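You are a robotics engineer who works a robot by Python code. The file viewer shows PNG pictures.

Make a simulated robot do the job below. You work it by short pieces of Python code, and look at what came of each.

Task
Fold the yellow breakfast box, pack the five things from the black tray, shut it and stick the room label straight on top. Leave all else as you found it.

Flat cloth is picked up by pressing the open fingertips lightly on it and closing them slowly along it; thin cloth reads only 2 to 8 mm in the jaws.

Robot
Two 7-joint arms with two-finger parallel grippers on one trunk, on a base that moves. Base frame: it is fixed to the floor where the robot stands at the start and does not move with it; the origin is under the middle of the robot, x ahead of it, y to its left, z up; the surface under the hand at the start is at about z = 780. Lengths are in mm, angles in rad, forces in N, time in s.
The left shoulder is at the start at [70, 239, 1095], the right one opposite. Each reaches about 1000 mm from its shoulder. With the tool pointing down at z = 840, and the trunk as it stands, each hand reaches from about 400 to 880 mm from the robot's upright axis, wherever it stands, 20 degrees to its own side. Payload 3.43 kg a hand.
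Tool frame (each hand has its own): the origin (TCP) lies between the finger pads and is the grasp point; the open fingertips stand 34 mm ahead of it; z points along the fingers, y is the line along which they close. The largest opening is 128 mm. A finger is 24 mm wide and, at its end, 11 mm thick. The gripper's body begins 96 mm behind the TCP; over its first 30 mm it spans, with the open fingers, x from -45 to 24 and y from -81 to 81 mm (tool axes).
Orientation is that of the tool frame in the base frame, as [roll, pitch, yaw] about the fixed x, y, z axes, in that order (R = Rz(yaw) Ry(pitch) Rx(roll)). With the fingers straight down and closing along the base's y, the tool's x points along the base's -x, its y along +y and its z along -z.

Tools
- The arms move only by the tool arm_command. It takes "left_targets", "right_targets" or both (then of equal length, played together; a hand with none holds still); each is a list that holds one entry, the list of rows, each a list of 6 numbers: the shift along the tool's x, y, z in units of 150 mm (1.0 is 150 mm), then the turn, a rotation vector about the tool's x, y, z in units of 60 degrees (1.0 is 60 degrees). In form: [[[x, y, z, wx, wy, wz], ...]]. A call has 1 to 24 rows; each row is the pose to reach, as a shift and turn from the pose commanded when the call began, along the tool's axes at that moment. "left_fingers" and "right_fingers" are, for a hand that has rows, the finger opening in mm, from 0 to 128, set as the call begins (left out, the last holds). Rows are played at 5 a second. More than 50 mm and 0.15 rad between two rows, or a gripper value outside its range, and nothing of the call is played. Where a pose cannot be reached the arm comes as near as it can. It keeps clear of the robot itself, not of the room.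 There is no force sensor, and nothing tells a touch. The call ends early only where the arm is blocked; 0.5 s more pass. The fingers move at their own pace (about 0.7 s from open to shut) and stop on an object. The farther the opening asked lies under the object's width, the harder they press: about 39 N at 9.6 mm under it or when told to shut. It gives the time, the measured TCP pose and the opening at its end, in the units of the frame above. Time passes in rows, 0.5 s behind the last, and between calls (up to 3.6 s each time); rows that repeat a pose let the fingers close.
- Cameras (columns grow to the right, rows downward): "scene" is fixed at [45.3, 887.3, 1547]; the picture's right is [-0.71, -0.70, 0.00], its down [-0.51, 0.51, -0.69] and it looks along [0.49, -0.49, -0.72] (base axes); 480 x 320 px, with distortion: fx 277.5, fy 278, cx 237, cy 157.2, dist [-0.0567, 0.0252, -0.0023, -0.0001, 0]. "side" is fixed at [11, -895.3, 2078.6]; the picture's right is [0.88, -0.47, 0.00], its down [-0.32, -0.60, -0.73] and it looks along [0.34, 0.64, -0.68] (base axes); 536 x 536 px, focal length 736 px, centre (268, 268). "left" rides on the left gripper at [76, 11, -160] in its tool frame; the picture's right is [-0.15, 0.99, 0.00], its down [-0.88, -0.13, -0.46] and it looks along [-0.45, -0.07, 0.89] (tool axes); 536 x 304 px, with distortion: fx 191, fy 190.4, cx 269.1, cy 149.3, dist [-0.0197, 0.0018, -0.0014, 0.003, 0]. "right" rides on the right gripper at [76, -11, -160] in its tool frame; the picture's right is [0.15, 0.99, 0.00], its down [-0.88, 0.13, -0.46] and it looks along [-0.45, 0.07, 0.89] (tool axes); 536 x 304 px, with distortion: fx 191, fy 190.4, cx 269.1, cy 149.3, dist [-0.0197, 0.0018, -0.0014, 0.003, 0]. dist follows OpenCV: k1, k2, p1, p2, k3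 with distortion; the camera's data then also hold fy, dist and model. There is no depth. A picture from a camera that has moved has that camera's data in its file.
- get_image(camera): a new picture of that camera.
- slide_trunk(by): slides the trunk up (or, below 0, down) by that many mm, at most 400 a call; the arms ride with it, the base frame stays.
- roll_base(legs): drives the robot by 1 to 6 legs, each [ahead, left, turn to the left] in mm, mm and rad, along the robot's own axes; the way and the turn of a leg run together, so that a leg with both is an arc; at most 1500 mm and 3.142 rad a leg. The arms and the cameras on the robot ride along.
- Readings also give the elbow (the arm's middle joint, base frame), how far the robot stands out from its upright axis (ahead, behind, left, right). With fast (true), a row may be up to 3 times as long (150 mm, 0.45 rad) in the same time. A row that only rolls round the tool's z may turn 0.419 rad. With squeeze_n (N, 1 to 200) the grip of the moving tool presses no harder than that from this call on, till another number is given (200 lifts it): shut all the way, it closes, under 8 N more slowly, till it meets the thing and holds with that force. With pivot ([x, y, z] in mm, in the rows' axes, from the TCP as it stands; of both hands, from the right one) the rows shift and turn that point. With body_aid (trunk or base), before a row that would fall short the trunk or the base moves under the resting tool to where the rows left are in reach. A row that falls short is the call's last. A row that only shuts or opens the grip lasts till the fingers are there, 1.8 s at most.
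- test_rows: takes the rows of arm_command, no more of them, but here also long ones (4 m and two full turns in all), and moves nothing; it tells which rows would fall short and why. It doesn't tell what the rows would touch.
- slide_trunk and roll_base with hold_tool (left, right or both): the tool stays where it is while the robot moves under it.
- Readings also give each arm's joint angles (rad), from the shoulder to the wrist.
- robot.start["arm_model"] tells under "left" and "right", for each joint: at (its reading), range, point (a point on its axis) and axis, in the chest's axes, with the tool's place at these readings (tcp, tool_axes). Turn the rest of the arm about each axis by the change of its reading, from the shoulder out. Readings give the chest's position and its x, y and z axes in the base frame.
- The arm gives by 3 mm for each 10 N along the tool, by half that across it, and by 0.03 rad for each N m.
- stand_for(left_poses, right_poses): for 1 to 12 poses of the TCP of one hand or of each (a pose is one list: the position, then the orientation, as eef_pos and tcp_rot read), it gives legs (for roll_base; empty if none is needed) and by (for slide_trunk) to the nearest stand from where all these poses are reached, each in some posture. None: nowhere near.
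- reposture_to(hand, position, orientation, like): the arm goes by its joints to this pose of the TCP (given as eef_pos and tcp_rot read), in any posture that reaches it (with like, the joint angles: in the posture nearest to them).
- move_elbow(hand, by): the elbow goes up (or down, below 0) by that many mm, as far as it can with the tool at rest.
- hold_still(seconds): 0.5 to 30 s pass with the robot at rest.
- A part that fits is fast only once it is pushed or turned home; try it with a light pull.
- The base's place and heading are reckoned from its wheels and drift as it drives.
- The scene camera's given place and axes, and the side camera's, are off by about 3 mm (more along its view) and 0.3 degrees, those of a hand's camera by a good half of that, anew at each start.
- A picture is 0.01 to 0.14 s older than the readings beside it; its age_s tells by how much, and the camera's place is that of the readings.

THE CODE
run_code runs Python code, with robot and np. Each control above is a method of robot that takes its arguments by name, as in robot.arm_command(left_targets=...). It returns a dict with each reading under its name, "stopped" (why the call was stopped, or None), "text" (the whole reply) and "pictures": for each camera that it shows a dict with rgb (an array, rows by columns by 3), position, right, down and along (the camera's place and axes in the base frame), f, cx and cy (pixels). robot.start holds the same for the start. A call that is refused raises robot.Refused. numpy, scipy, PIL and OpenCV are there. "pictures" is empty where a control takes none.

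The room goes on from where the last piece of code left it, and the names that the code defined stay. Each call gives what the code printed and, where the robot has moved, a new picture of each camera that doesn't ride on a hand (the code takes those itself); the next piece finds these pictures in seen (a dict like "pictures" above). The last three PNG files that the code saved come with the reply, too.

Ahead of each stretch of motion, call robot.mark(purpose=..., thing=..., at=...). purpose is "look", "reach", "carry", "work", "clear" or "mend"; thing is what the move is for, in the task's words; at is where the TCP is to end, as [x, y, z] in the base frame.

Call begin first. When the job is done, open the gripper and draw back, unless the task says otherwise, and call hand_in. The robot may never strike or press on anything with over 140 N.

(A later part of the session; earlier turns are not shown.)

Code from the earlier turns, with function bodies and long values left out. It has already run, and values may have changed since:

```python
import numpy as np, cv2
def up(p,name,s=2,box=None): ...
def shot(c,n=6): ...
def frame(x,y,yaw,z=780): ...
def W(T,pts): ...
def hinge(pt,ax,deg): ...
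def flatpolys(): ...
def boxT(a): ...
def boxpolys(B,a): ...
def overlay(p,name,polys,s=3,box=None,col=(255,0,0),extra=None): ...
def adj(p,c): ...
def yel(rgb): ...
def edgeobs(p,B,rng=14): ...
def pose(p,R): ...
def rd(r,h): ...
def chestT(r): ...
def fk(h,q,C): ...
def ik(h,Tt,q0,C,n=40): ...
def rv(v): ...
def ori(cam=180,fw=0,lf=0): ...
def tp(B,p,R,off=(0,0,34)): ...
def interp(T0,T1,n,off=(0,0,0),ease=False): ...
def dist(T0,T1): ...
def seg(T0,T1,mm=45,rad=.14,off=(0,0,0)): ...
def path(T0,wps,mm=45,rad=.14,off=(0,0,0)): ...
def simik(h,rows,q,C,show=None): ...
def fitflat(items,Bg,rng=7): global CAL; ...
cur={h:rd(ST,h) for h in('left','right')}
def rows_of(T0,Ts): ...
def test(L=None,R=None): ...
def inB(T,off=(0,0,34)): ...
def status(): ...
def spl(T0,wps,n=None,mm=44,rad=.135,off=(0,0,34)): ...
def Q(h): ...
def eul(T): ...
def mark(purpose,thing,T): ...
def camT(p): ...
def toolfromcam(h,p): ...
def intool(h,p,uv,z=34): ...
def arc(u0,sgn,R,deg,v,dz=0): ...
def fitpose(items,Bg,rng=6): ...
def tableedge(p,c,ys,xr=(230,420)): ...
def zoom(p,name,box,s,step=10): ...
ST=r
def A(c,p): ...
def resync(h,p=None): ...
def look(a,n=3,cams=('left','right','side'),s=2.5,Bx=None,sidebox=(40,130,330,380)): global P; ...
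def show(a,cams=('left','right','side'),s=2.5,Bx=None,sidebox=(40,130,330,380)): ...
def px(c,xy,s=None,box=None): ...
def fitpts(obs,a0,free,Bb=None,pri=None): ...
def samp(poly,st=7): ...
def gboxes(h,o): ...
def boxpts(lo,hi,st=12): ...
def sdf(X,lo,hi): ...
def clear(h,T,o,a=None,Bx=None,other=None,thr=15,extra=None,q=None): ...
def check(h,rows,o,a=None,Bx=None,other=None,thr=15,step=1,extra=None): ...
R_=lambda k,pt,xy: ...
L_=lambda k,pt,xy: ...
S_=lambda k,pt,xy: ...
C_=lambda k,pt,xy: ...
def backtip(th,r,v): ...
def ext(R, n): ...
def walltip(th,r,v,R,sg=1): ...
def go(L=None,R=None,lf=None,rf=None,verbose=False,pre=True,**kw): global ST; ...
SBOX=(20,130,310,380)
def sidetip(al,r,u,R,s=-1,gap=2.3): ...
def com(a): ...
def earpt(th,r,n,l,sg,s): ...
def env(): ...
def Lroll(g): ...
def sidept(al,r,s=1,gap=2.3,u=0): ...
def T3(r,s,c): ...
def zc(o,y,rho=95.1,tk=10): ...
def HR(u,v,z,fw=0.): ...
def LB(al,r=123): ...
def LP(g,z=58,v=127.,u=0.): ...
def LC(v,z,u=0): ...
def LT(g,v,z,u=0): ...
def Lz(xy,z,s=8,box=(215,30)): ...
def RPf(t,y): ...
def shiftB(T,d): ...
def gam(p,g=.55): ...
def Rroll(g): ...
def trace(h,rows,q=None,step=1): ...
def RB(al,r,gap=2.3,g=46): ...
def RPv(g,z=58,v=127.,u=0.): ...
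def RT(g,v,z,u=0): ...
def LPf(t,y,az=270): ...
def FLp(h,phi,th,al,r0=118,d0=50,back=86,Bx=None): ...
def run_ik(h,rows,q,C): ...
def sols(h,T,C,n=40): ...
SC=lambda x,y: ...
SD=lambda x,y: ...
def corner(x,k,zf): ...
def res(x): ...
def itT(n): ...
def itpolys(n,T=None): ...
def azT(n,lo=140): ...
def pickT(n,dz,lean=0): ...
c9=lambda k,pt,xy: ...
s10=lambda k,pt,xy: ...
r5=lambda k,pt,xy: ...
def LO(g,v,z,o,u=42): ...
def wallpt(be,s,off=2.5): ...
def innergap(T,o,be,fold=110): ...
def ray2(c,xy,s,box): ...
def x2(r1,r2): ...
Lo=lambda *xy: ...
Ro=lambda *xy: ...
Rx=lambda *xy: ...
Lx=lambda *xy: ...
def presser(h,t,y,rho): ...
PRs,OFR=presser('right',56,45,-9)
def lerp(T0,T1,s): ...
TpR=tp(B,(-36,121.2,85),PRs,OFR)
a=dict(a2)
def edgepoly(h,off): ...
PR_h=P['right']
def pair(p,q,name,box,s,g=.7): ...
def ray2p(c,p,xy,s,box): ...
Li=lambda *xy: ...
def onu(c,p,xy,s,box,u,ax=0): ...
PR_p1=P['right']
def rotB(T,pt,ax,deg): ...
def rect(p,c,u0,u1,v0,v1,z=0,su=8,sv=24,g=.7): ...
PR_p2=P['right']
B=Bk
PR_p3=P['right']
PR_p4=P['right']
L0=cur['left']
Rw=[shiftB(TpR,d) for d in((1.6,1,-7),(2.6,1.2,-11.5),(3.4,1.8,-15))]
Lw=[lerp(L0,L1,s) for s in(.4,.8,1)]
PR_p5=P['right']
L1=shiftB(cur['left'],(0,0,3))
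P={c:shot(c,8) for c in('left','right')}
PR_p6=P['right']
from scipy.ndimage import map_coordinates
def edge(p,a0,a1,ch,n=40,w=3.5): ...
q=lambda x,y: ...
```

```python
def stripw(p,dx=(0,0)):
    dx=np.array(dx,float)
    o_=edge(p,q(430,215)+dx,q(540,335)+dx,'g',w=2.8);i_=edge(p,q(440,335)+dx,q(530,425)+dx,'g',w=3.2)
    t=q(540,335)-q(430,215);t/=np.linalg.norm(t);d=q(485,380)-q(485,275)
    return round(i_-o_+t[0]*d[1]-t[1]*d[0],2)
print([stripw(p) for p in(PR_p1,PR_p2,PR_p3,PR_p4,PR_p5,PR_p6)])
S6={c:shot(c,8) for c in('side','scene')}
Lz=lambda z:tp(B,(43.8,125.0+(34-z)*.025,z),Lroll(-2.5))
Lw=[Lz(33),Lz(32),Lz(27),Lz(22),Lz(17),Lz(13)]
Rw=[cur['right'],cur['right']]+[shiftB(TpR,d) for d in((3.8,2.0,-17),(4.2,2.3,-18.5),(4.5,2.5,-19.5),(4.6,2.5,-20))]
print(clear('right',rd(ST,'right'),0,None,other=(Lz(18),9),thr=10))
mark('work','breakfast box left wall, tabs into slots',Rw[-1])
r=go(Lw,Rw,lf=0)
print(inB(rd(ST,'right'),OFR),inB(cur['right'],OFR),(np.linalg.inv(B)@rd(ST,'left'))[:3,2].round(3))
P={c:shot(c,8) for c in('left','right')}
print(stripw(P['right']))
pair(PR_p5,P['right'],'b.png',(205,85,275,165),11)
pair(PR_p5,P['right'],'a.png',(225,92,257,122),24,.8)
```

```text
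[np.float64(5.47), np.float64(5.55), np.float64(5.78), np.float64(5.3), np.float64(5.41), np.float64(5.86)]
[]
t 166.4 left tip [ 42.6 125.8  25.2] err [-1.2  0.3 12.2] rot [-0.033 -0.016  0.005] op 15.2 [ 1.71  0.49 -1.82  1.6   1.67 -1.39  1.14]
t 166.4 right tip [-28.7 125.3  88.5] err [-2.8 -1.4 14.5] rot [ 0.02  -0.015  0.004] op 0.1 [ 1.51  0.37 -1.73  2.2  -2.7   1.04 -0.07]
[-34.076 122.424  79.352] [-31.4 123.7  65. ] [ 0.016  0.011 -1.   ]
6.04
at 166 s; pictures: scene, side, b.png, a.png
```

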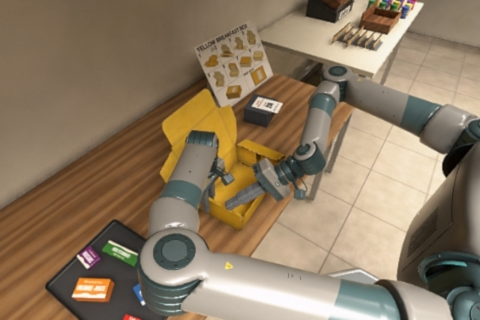

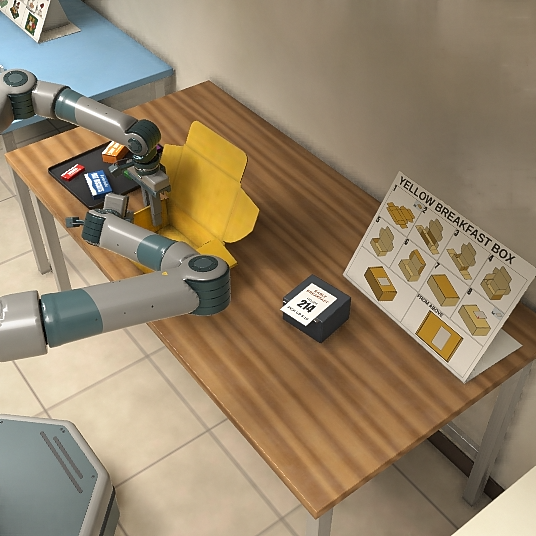

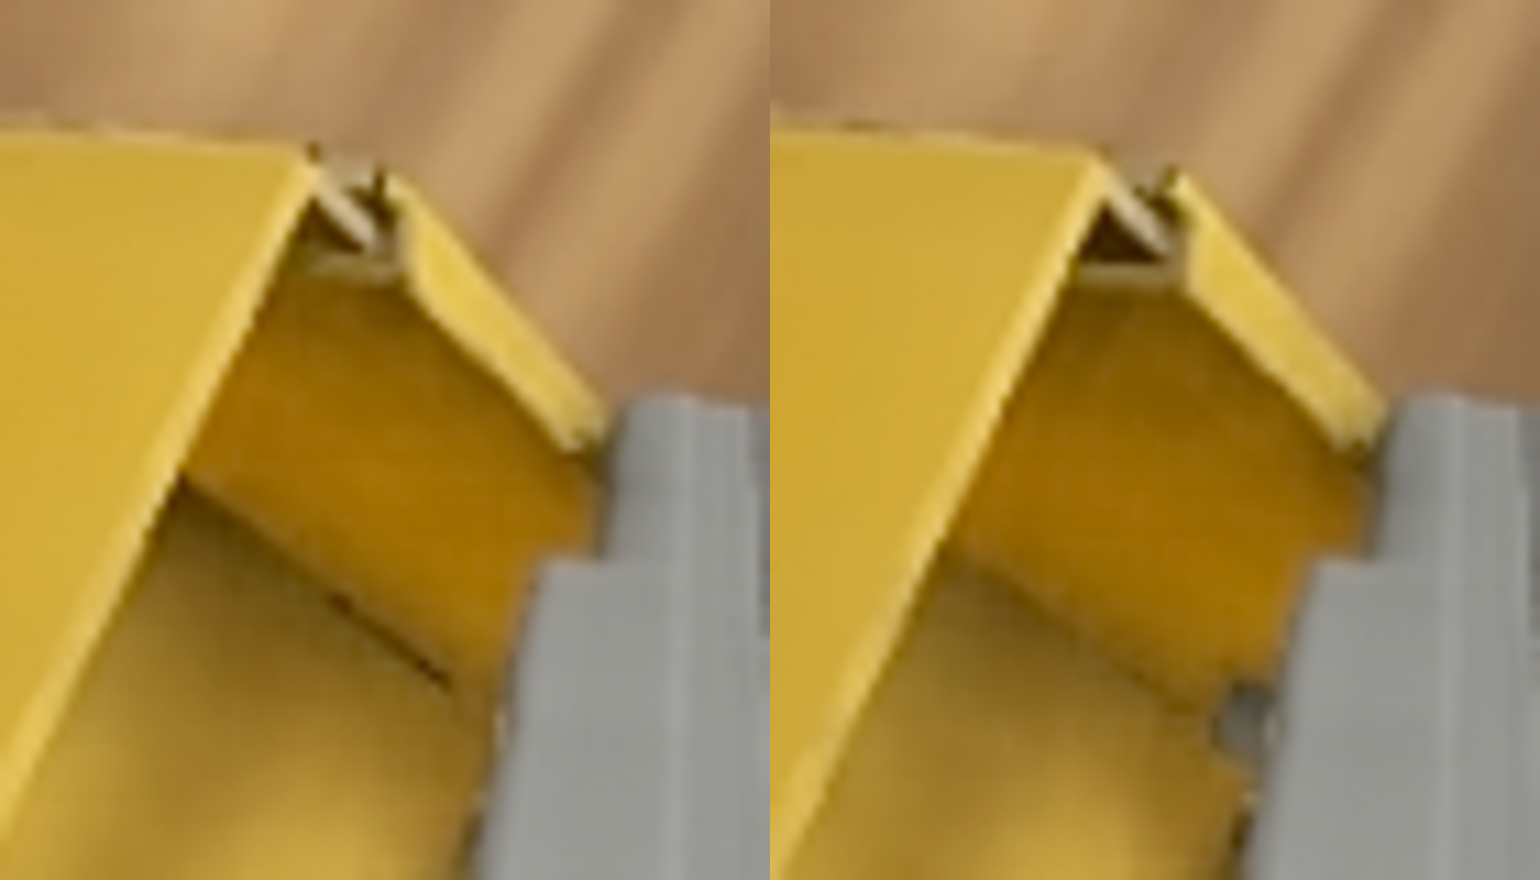

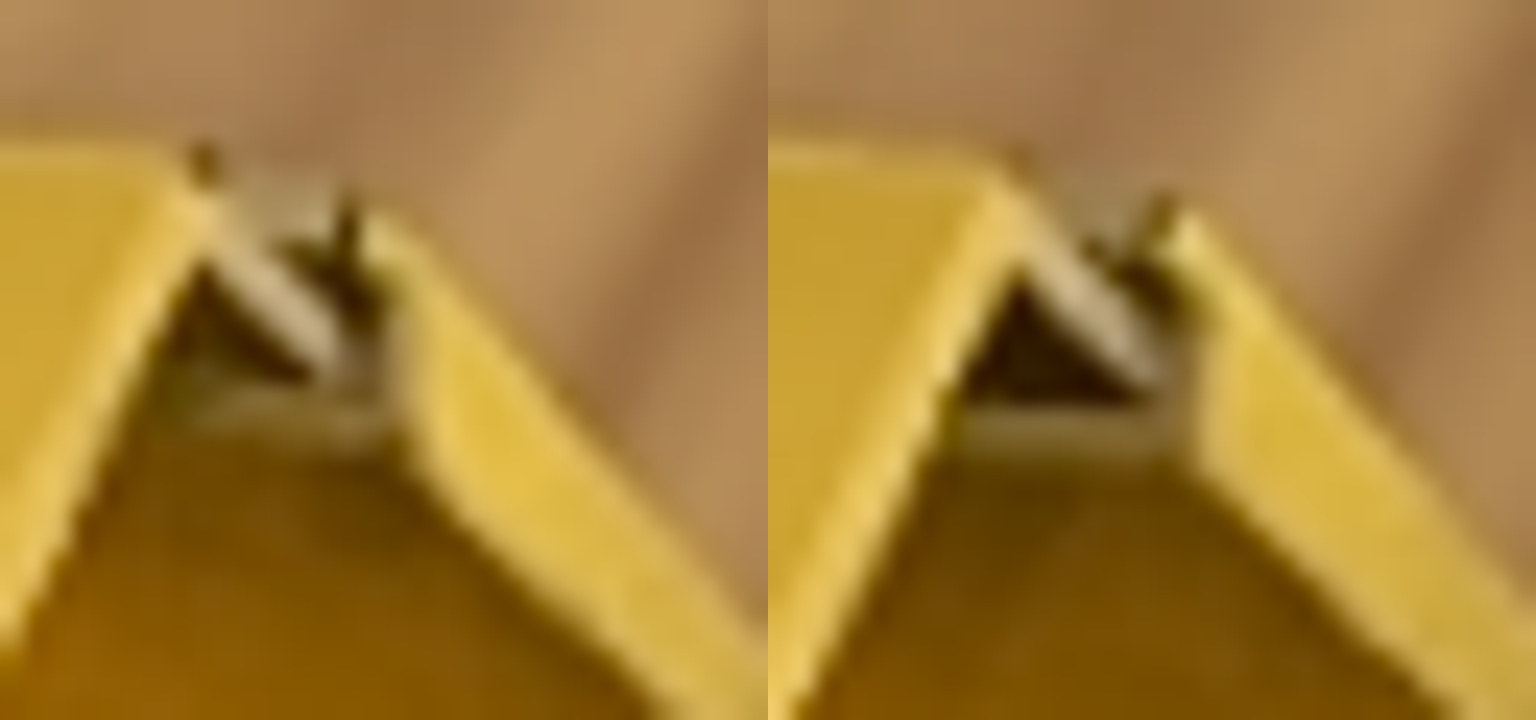

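```python
PR_p7=P['right']
Rw=[shiftB(TpR,(3,1.6,-11.5))]*3
Lw=[Lz(21)]*3
mark('work','breakfast box left wall, tabs into slots',Rw[-1])
r=go(Lw,Rw,lf=0)
print(inB(rd(ST,'right'),OFR),inB(cur['right'],OFR),(np.linalg.inv(B)@rd(ST,'left'))[:3,2].round(3))
P={c:shot(c,8) for c in('left','right')}
print(stripw(P['right']))
pair(PR_p5,P['right'],'b.png',(205,85,275,165),11)
```

```text
t 167.0 left tip [ 42.5 126.1  24.9] err [-1.3  0.8  3.9] rot [-0.031 -0.014  0.003] op 14.5 [ 1.71  0.5  -1.82  1.62  1.67 -1.39  1.15]
t 167.0 right tip [-30.1 123.9  89.4] err [-2.6 -1.9  6.9] rot [ 0.007 -0.003  0.004] op 0.1 [ 1.52  0.36 -1.72  2.2  -2.66  1.04 -0.07]
[-35.61  120.901  80.347] [-33.  122.8  73.5] [ 0.014  0.013 -1.   ]
5.91
at 167 s; pictures: scene, side, b.png
```

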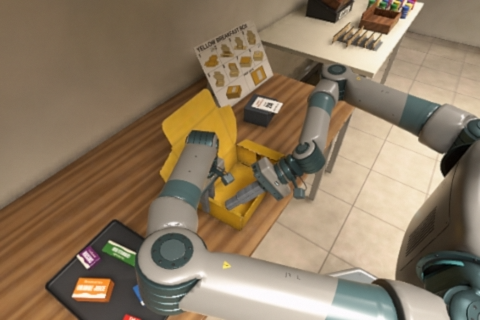

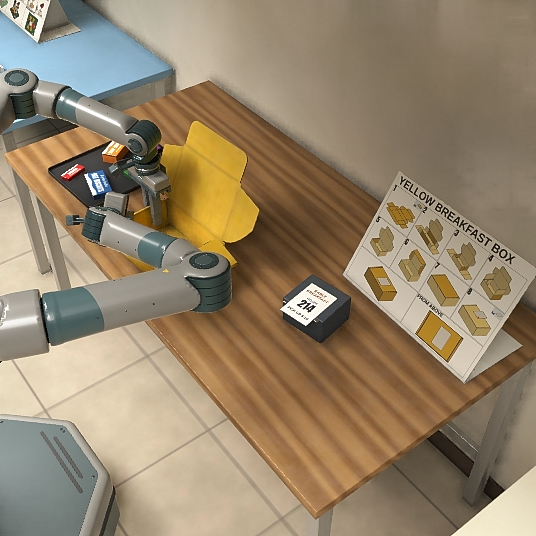

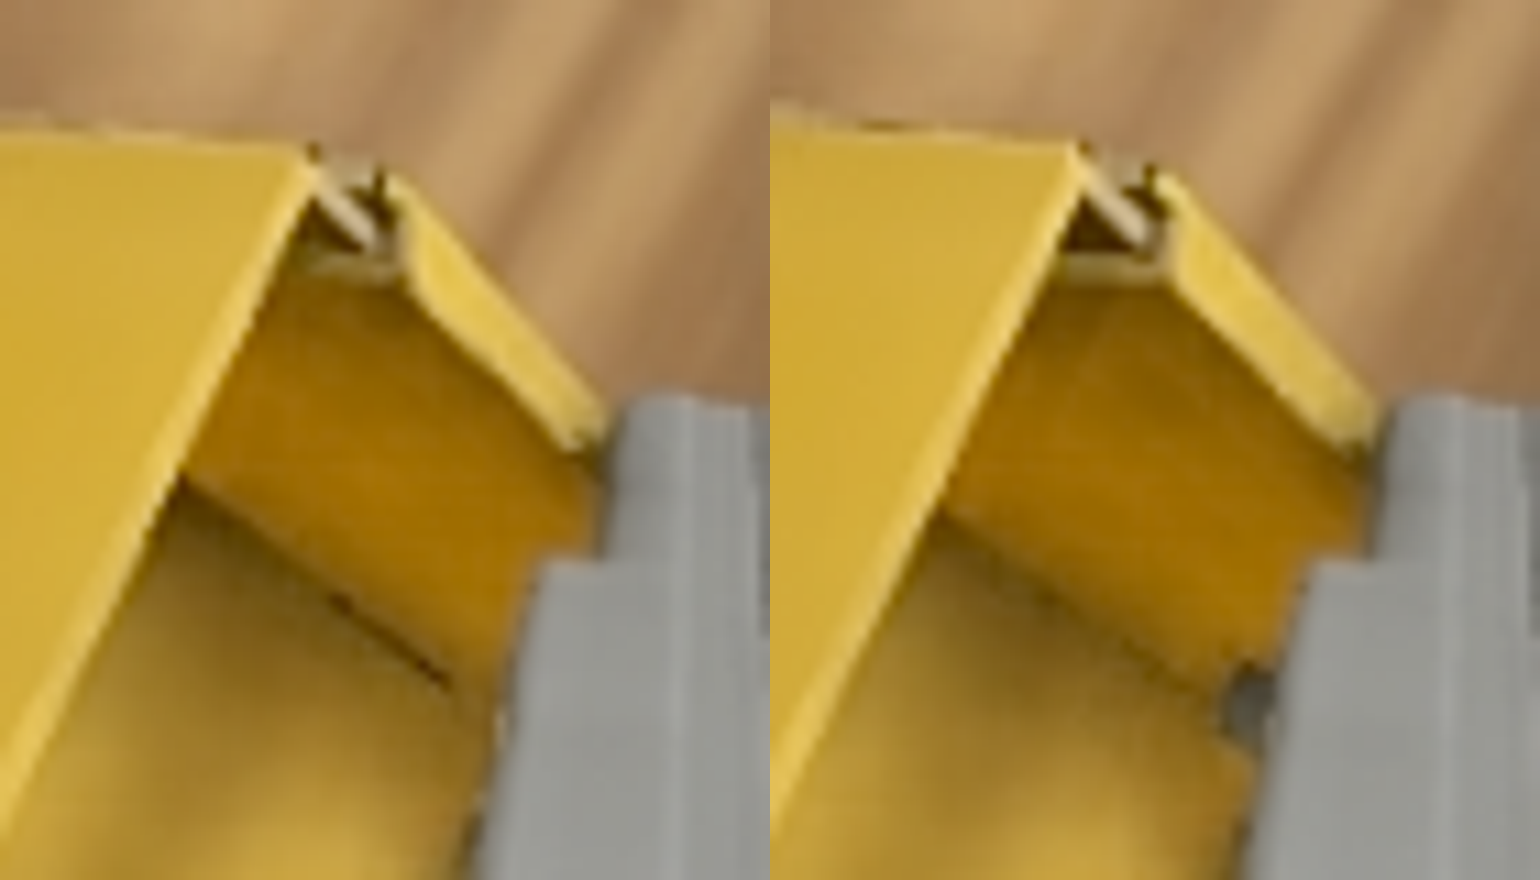

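```python
Lz=lambda z:tp(B,(43.8,125.9+(25-z)*.035,z),Lroll(-3.3))
Rw=[shiftB(TpR,(2.2,1.2,-7))]*3
Lw=[Lz(23)]*3
mark('work','breakfast box left wall, tabs into slots',Rw[-1])
r=go(Lw,Rw,lf=0,squeeze_n=20)
print(inB(rd(ST,'right'),OFR),inB(cur['right'],OFR),(np.linalg.inv(B)@rd(ST,'left'))[:3,2].round(3))
P={c:shot(c,8) for c in('left','right')}
print(stripw(P['right']))
pair(PR_p5,P['right'],'b.png',(205,85,275,165),11)
```

```text
t 168.2 left tip [ 43.5 126.9  24.5] err [-0.3  0.9  1.5] rot [-0.029 -0.007  0.002] op 9.8 [ 1.72  0.49 -1.82  1.61  1.67 -1.41  1.15]
t 168.2 right tip [-29.  124.6  90.4] err [-0.7 -0.9  3.4] rot [0.004 0.002 0.001] op 0.1 [ 1.53  0.36 -1.72  2.2  -2.66  1.05 -0.08]
[-34.487 121.503  81.416] [-33.8 122.4  78. ] [ 0.007  0.029 -1.   ]
6.0
at 168 s; pictures: scene, side, b.png
```

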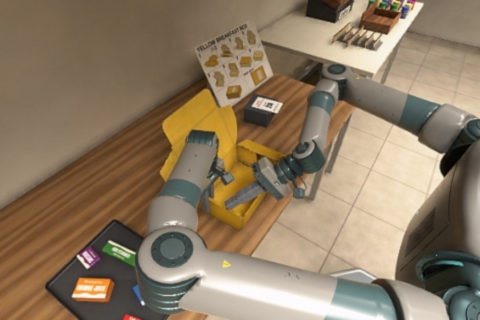

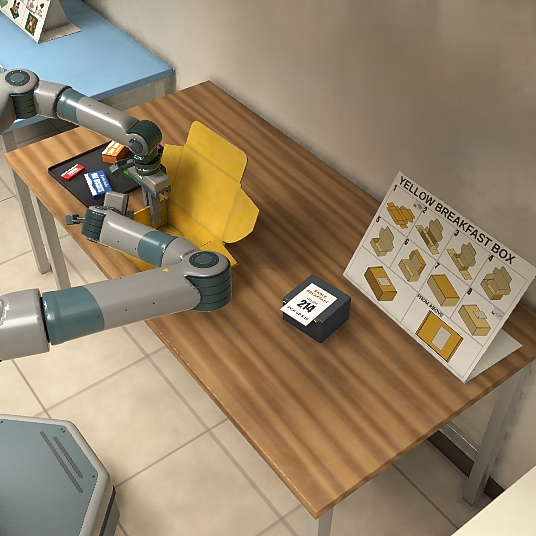

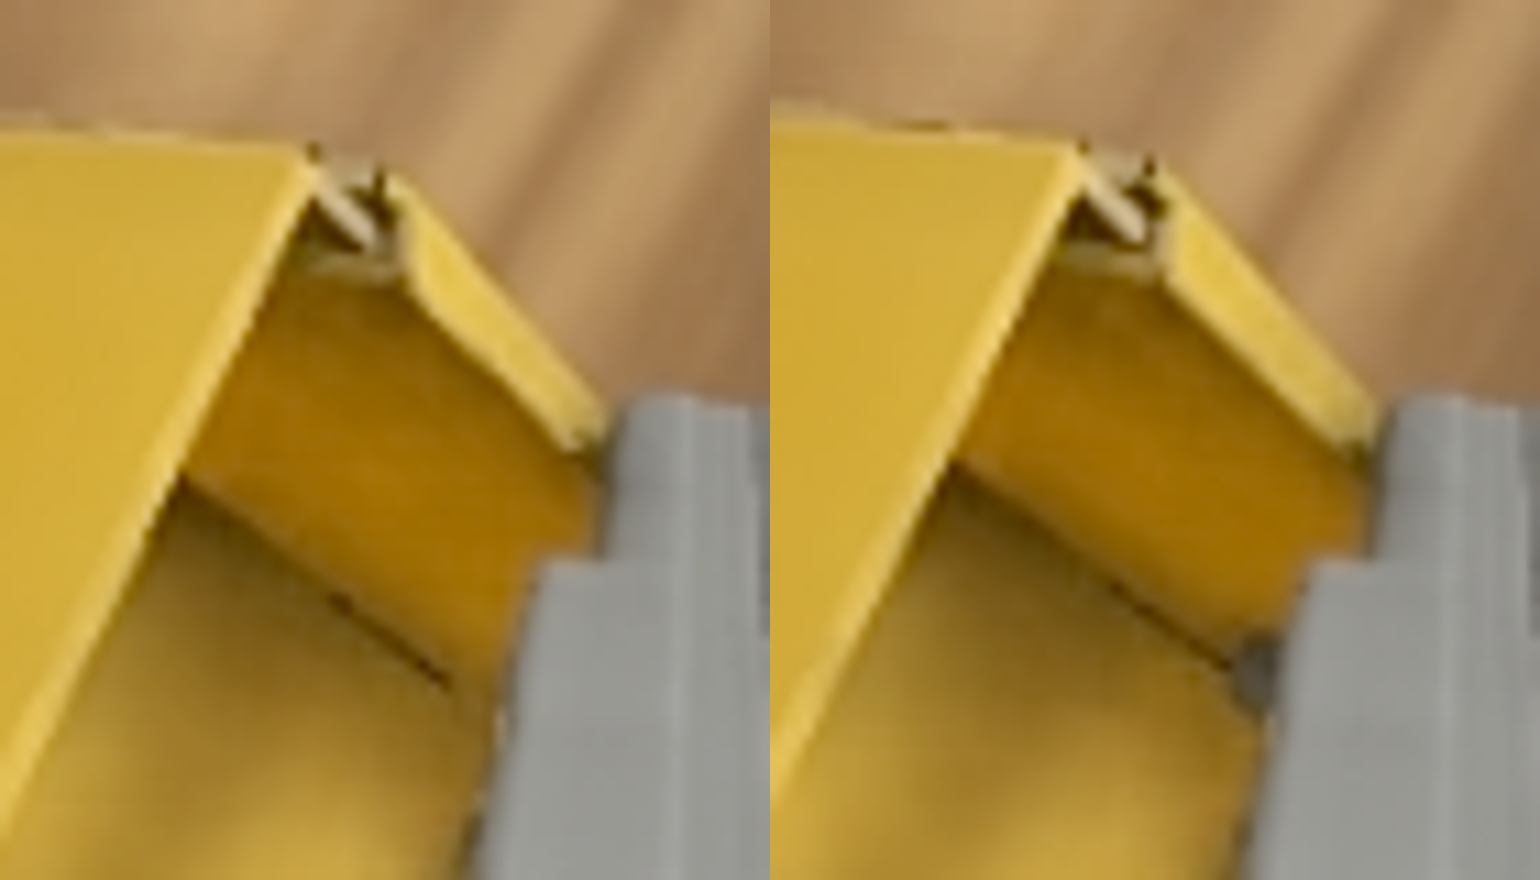

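```python
PR_p8=P['right']
Rw=[shiftB(TpR,d) for d in((3,1.4,-12),(3.8,1.6,-16),(4.4,1.8,-19.5),(4.8,2,-22))]
Lw=[Lz(z) for z in(16,11,8,6)]
mark('work','breakfast box left wall, tabs into slots',Rw[-1])
r=go(Lw,Rw)
print(inB(rd(ST,'right'),OFR),inB(cur['right'],OFR),(np.linalg.inv(B)@rd(ST,'left'))[:3,2].round(3))
P={c:shot(c,8) for c in('left','right')}
print(stripw(P['right']))
pair(PR_p8,P['right'],'b.png',(205,85,275,165),11)
pair(PR_p8,P['right'],'a.png',(225,92,257,122),24,.8)
```

```text
t 169.5 left tip [ 42.6 127.8  16.4] err [-1.2  1.2 10.4] rot [-0.033 -0.01   0.001] op 9.9 [ 1.7   0.49 -1.82  1.6   1.66 -1.4   1.14]
t 169.5 right tip [-29.2 124.8  87.8] err [-3.5 -1.5 15.8] rot [ 0.019 -0.019 -0.002] op 0.1 [ 1.5   0.37 -1.72  2.2  -2.7   1.04 -0.08]
[-34.55  121.926  78.682] [-31.2 123.2  63. ] [ 0.01   0.025 -1.   ]
6.95
at 170 s; pictures: scene, side, b.png, a.png
```

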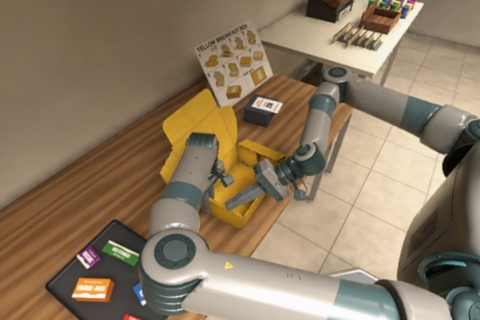

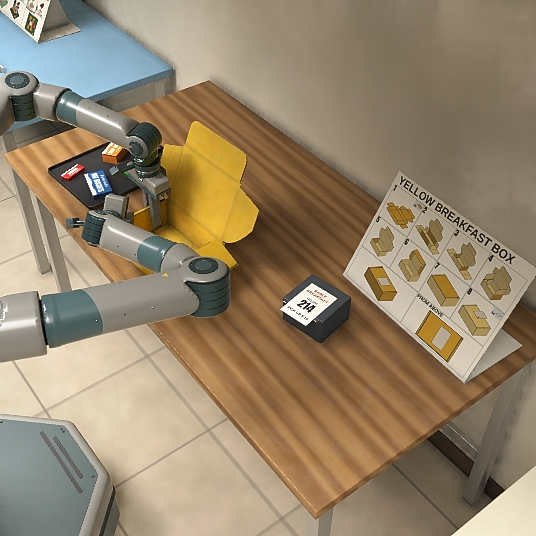

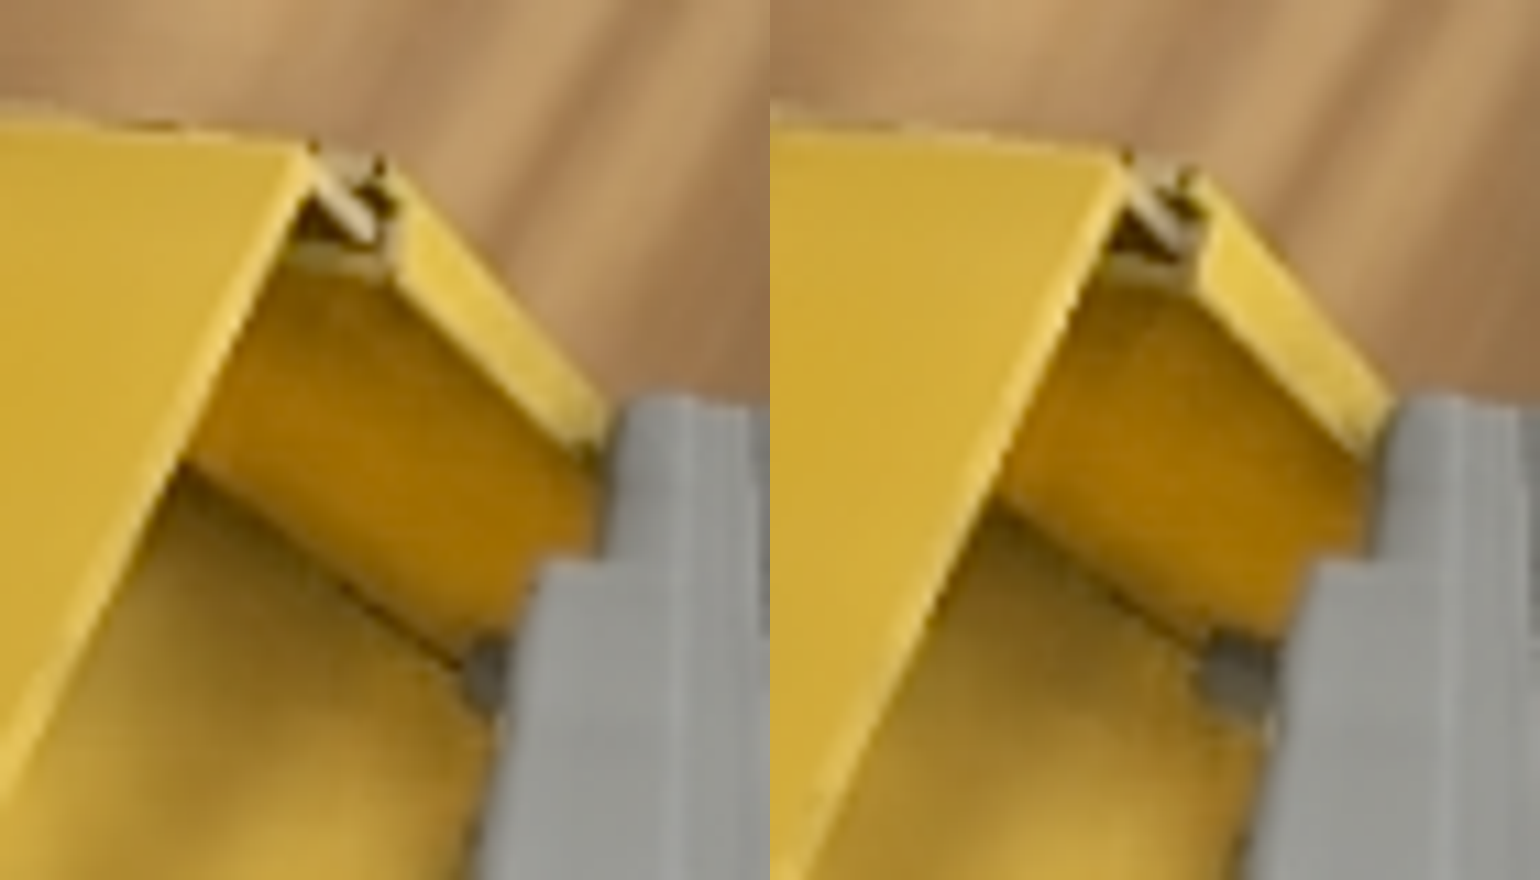

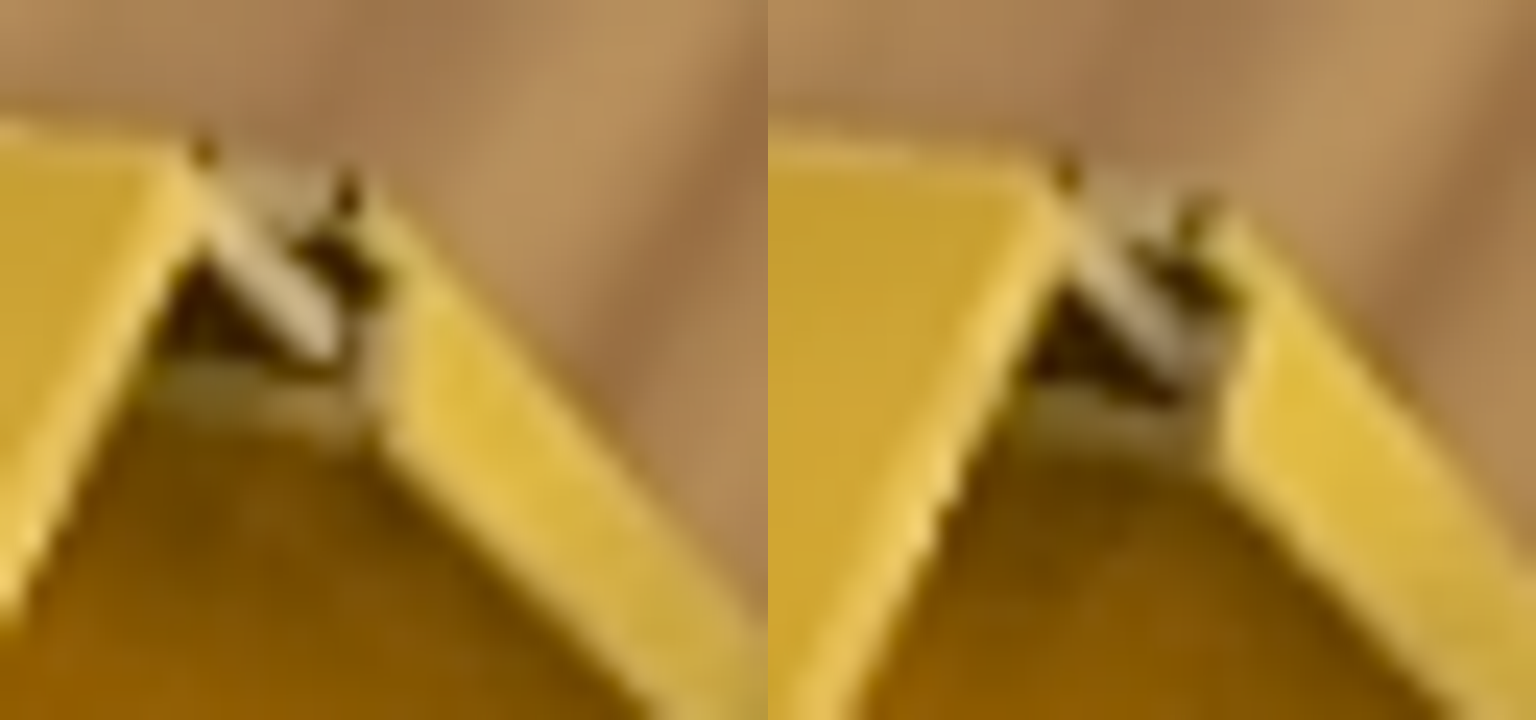

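```python
PR_p9=P['right']
L1=tp(B,(43.8,126.5,20),Lroll(-1))
mark('work','breakfast box left wall, tabs into slots',cur['right'])
r=go([lerp(cur['left'],L1,.6),L1],[shiftB(cur['right'],(0,0,-.5)),shiftB(cur['right'],(.2,0,-1.5))],lf=30)
print(inB(rd(ST,'right'),OFR),inB(cur['right'],OFR))
P={c:shot(c,8) for c in('left','right')}
print(stripw(P['right'],(2,0)),stripw(PR_p9,(2,0)))
pair(PR_p9,P['right'],'b.png',(205,85,275,165),11)
pair(PR_p9,P['right'],'a.png',(225,92,257,122),24,.8)
```

```text
t 170.4 left tip [ 42.  128.5  19.8] err [-1.8  2.  -0.2] rot [-0.001 -0.001 -0.005] op 29.9 [ 1.7   0.5  -1.81  1.6   1.67 -1.4   1.13]
t 170.4 right tip [-29.2 125.4  88. ] err [-3.8 -0.9 17.5] rot [ 0.022 -0.015  0.005] op 0.1 [ 1.5   0.37 -1.72  2.2  -2.7   1.04 -0.08]
[-34.598 122.487  78.878] [-31.  123.2  61.5]
7.28 6.96
at 171 s; pictures: scene, side, b.png, a.png
```

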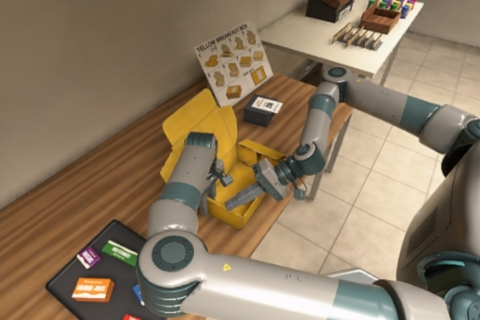

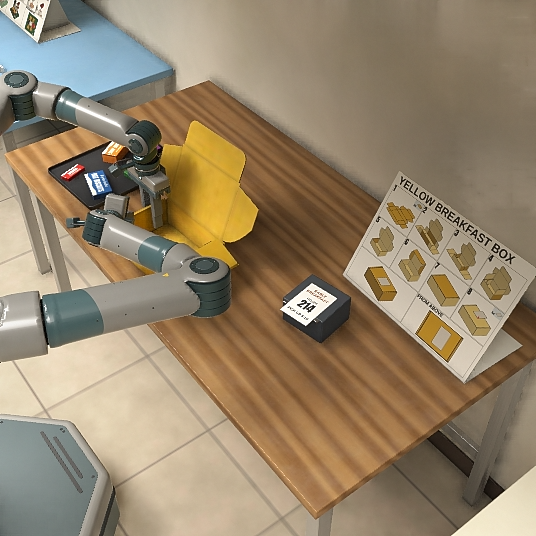

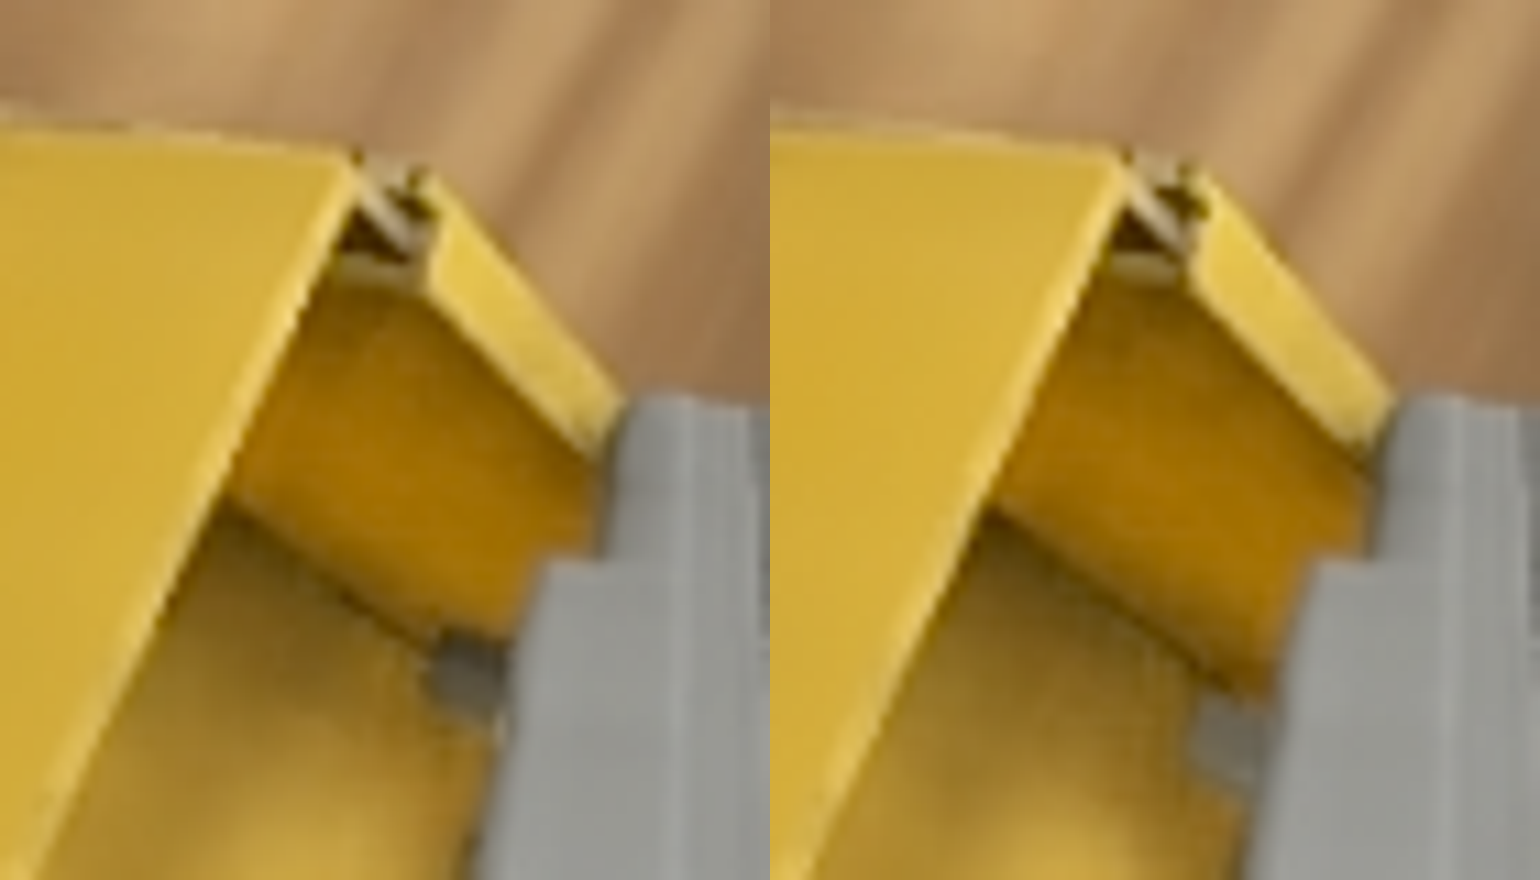

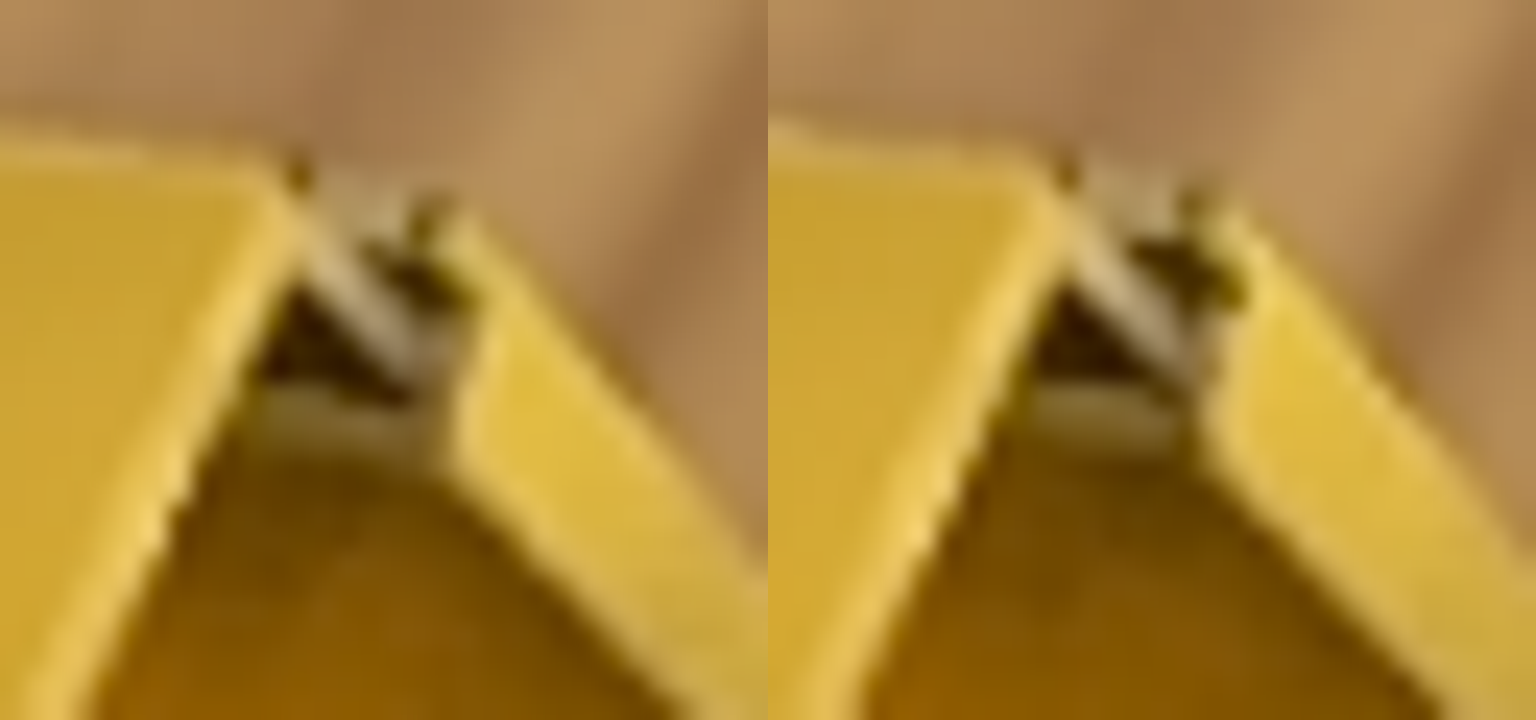

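```python
PR_p10=P['right']
R0=cur['right'];R1=shiftB(TpR,(0,0,2))
mark('clear','breakfast box left wall',R1)
r=go(R=[lerp(R0,R1,s) for s in(.3,.65,1)])
print(inB(rd(ST,'right'),OFR),inB(cur['right'],OFR))
P={c:shot(c,8) for c in('left','right')}
pair(PR_p10,P['right'],'b.png',(205,85,275,165),11)
pair(PR_p10,P['right'],'a.png',(225,92,257,122),24,.8)
print([stripw(P['right'],(d,0)) for d in(-4,-3,-2,-1)])
```

```text
t 172.2 left tip [ 44.1 128.3  20.8] err [0.3 1.8 0.8] rot [-0.003  0.001 -0.005] op 29.9 [ 1.72  0.5  -1.83  1.61  1.69 -1.39  1.13]
t 172.2 right tip [-30.9 125.8  98.7] err [-0.4  1.6  2.7] rot [-0.003  0.007 -0.002] op 0.1 [ 1.56  0.36 -1.72  2.21 -2.62  1.06 -0.06]
[-36.498 122.735  89.736] [-36.  121.2  87. ]
[np.float64(6.7), np.float64(6.66), np.float64(6.63), np.float64(6.64)]
at 172 s; pictures: scene, side, b.png, a.png
```

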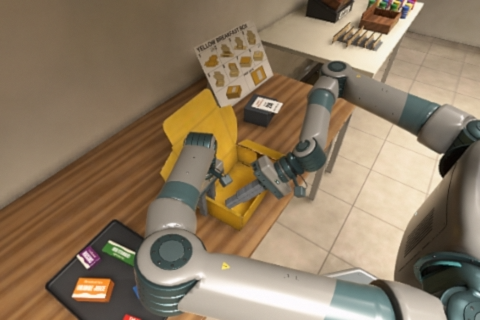

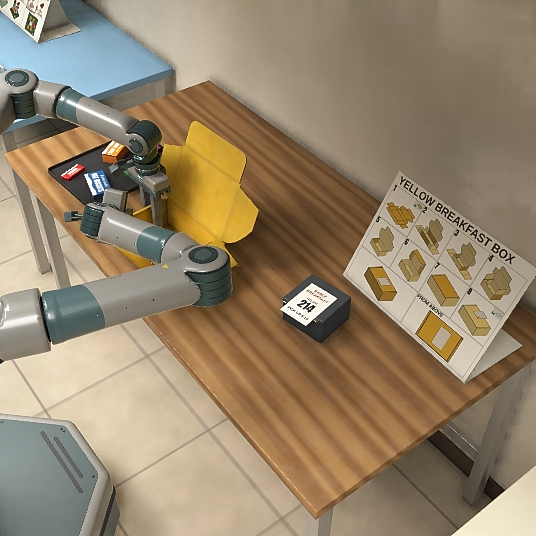

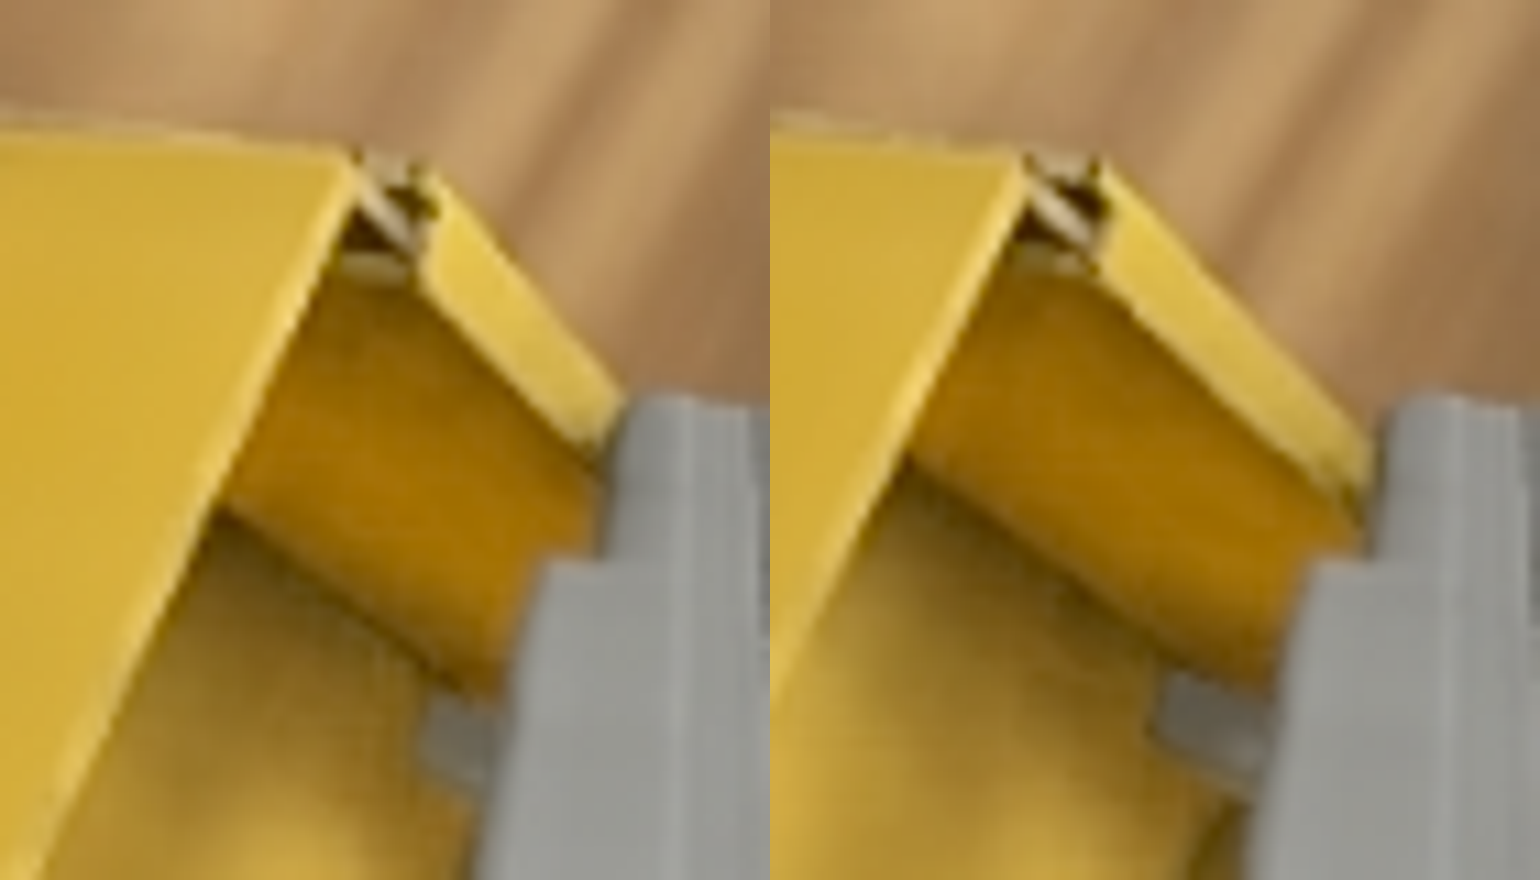

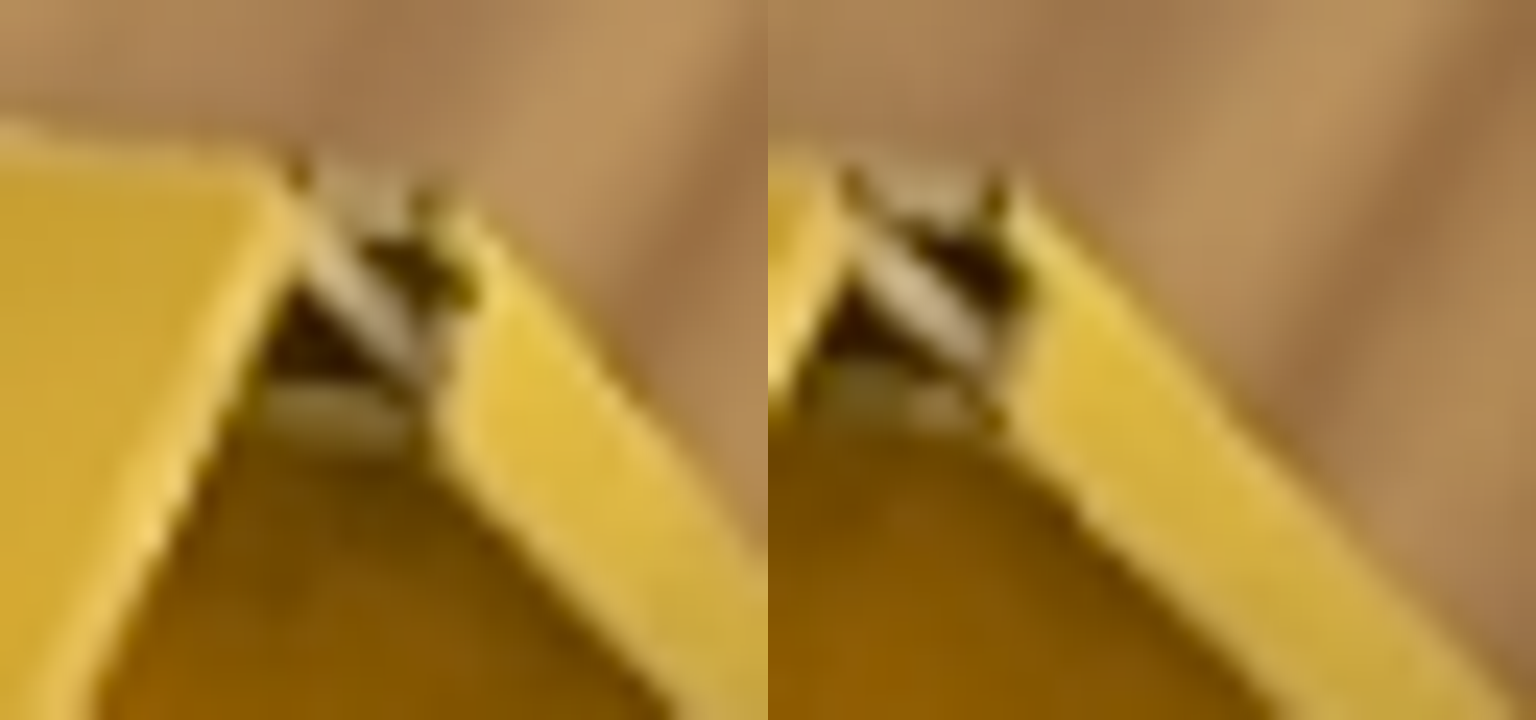

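```python
import inspect
look(a,4,('left','right','side'),sidebox=SBOX);status()
```

```text
t 172.2 left tip [ 44.1 128.3  20.8] err [0.3 1.8 0.8] rot [-0.003  0.001 -0.005] op 29.9 [ 1.72  0.5  -1.83  1.61  1.69 -1.39  1.13]
t 172.2 right tip [-30.9 125.8  98.7] err [-0.4  1.6  2.7] rot [-0.003  0.007 -0.002] op 0.1 [ 1.56  0.36 -1.72  2.21 -2.62  1.06 -0.06]
at 172 s; pictures: a.png, b.png, c.png
```

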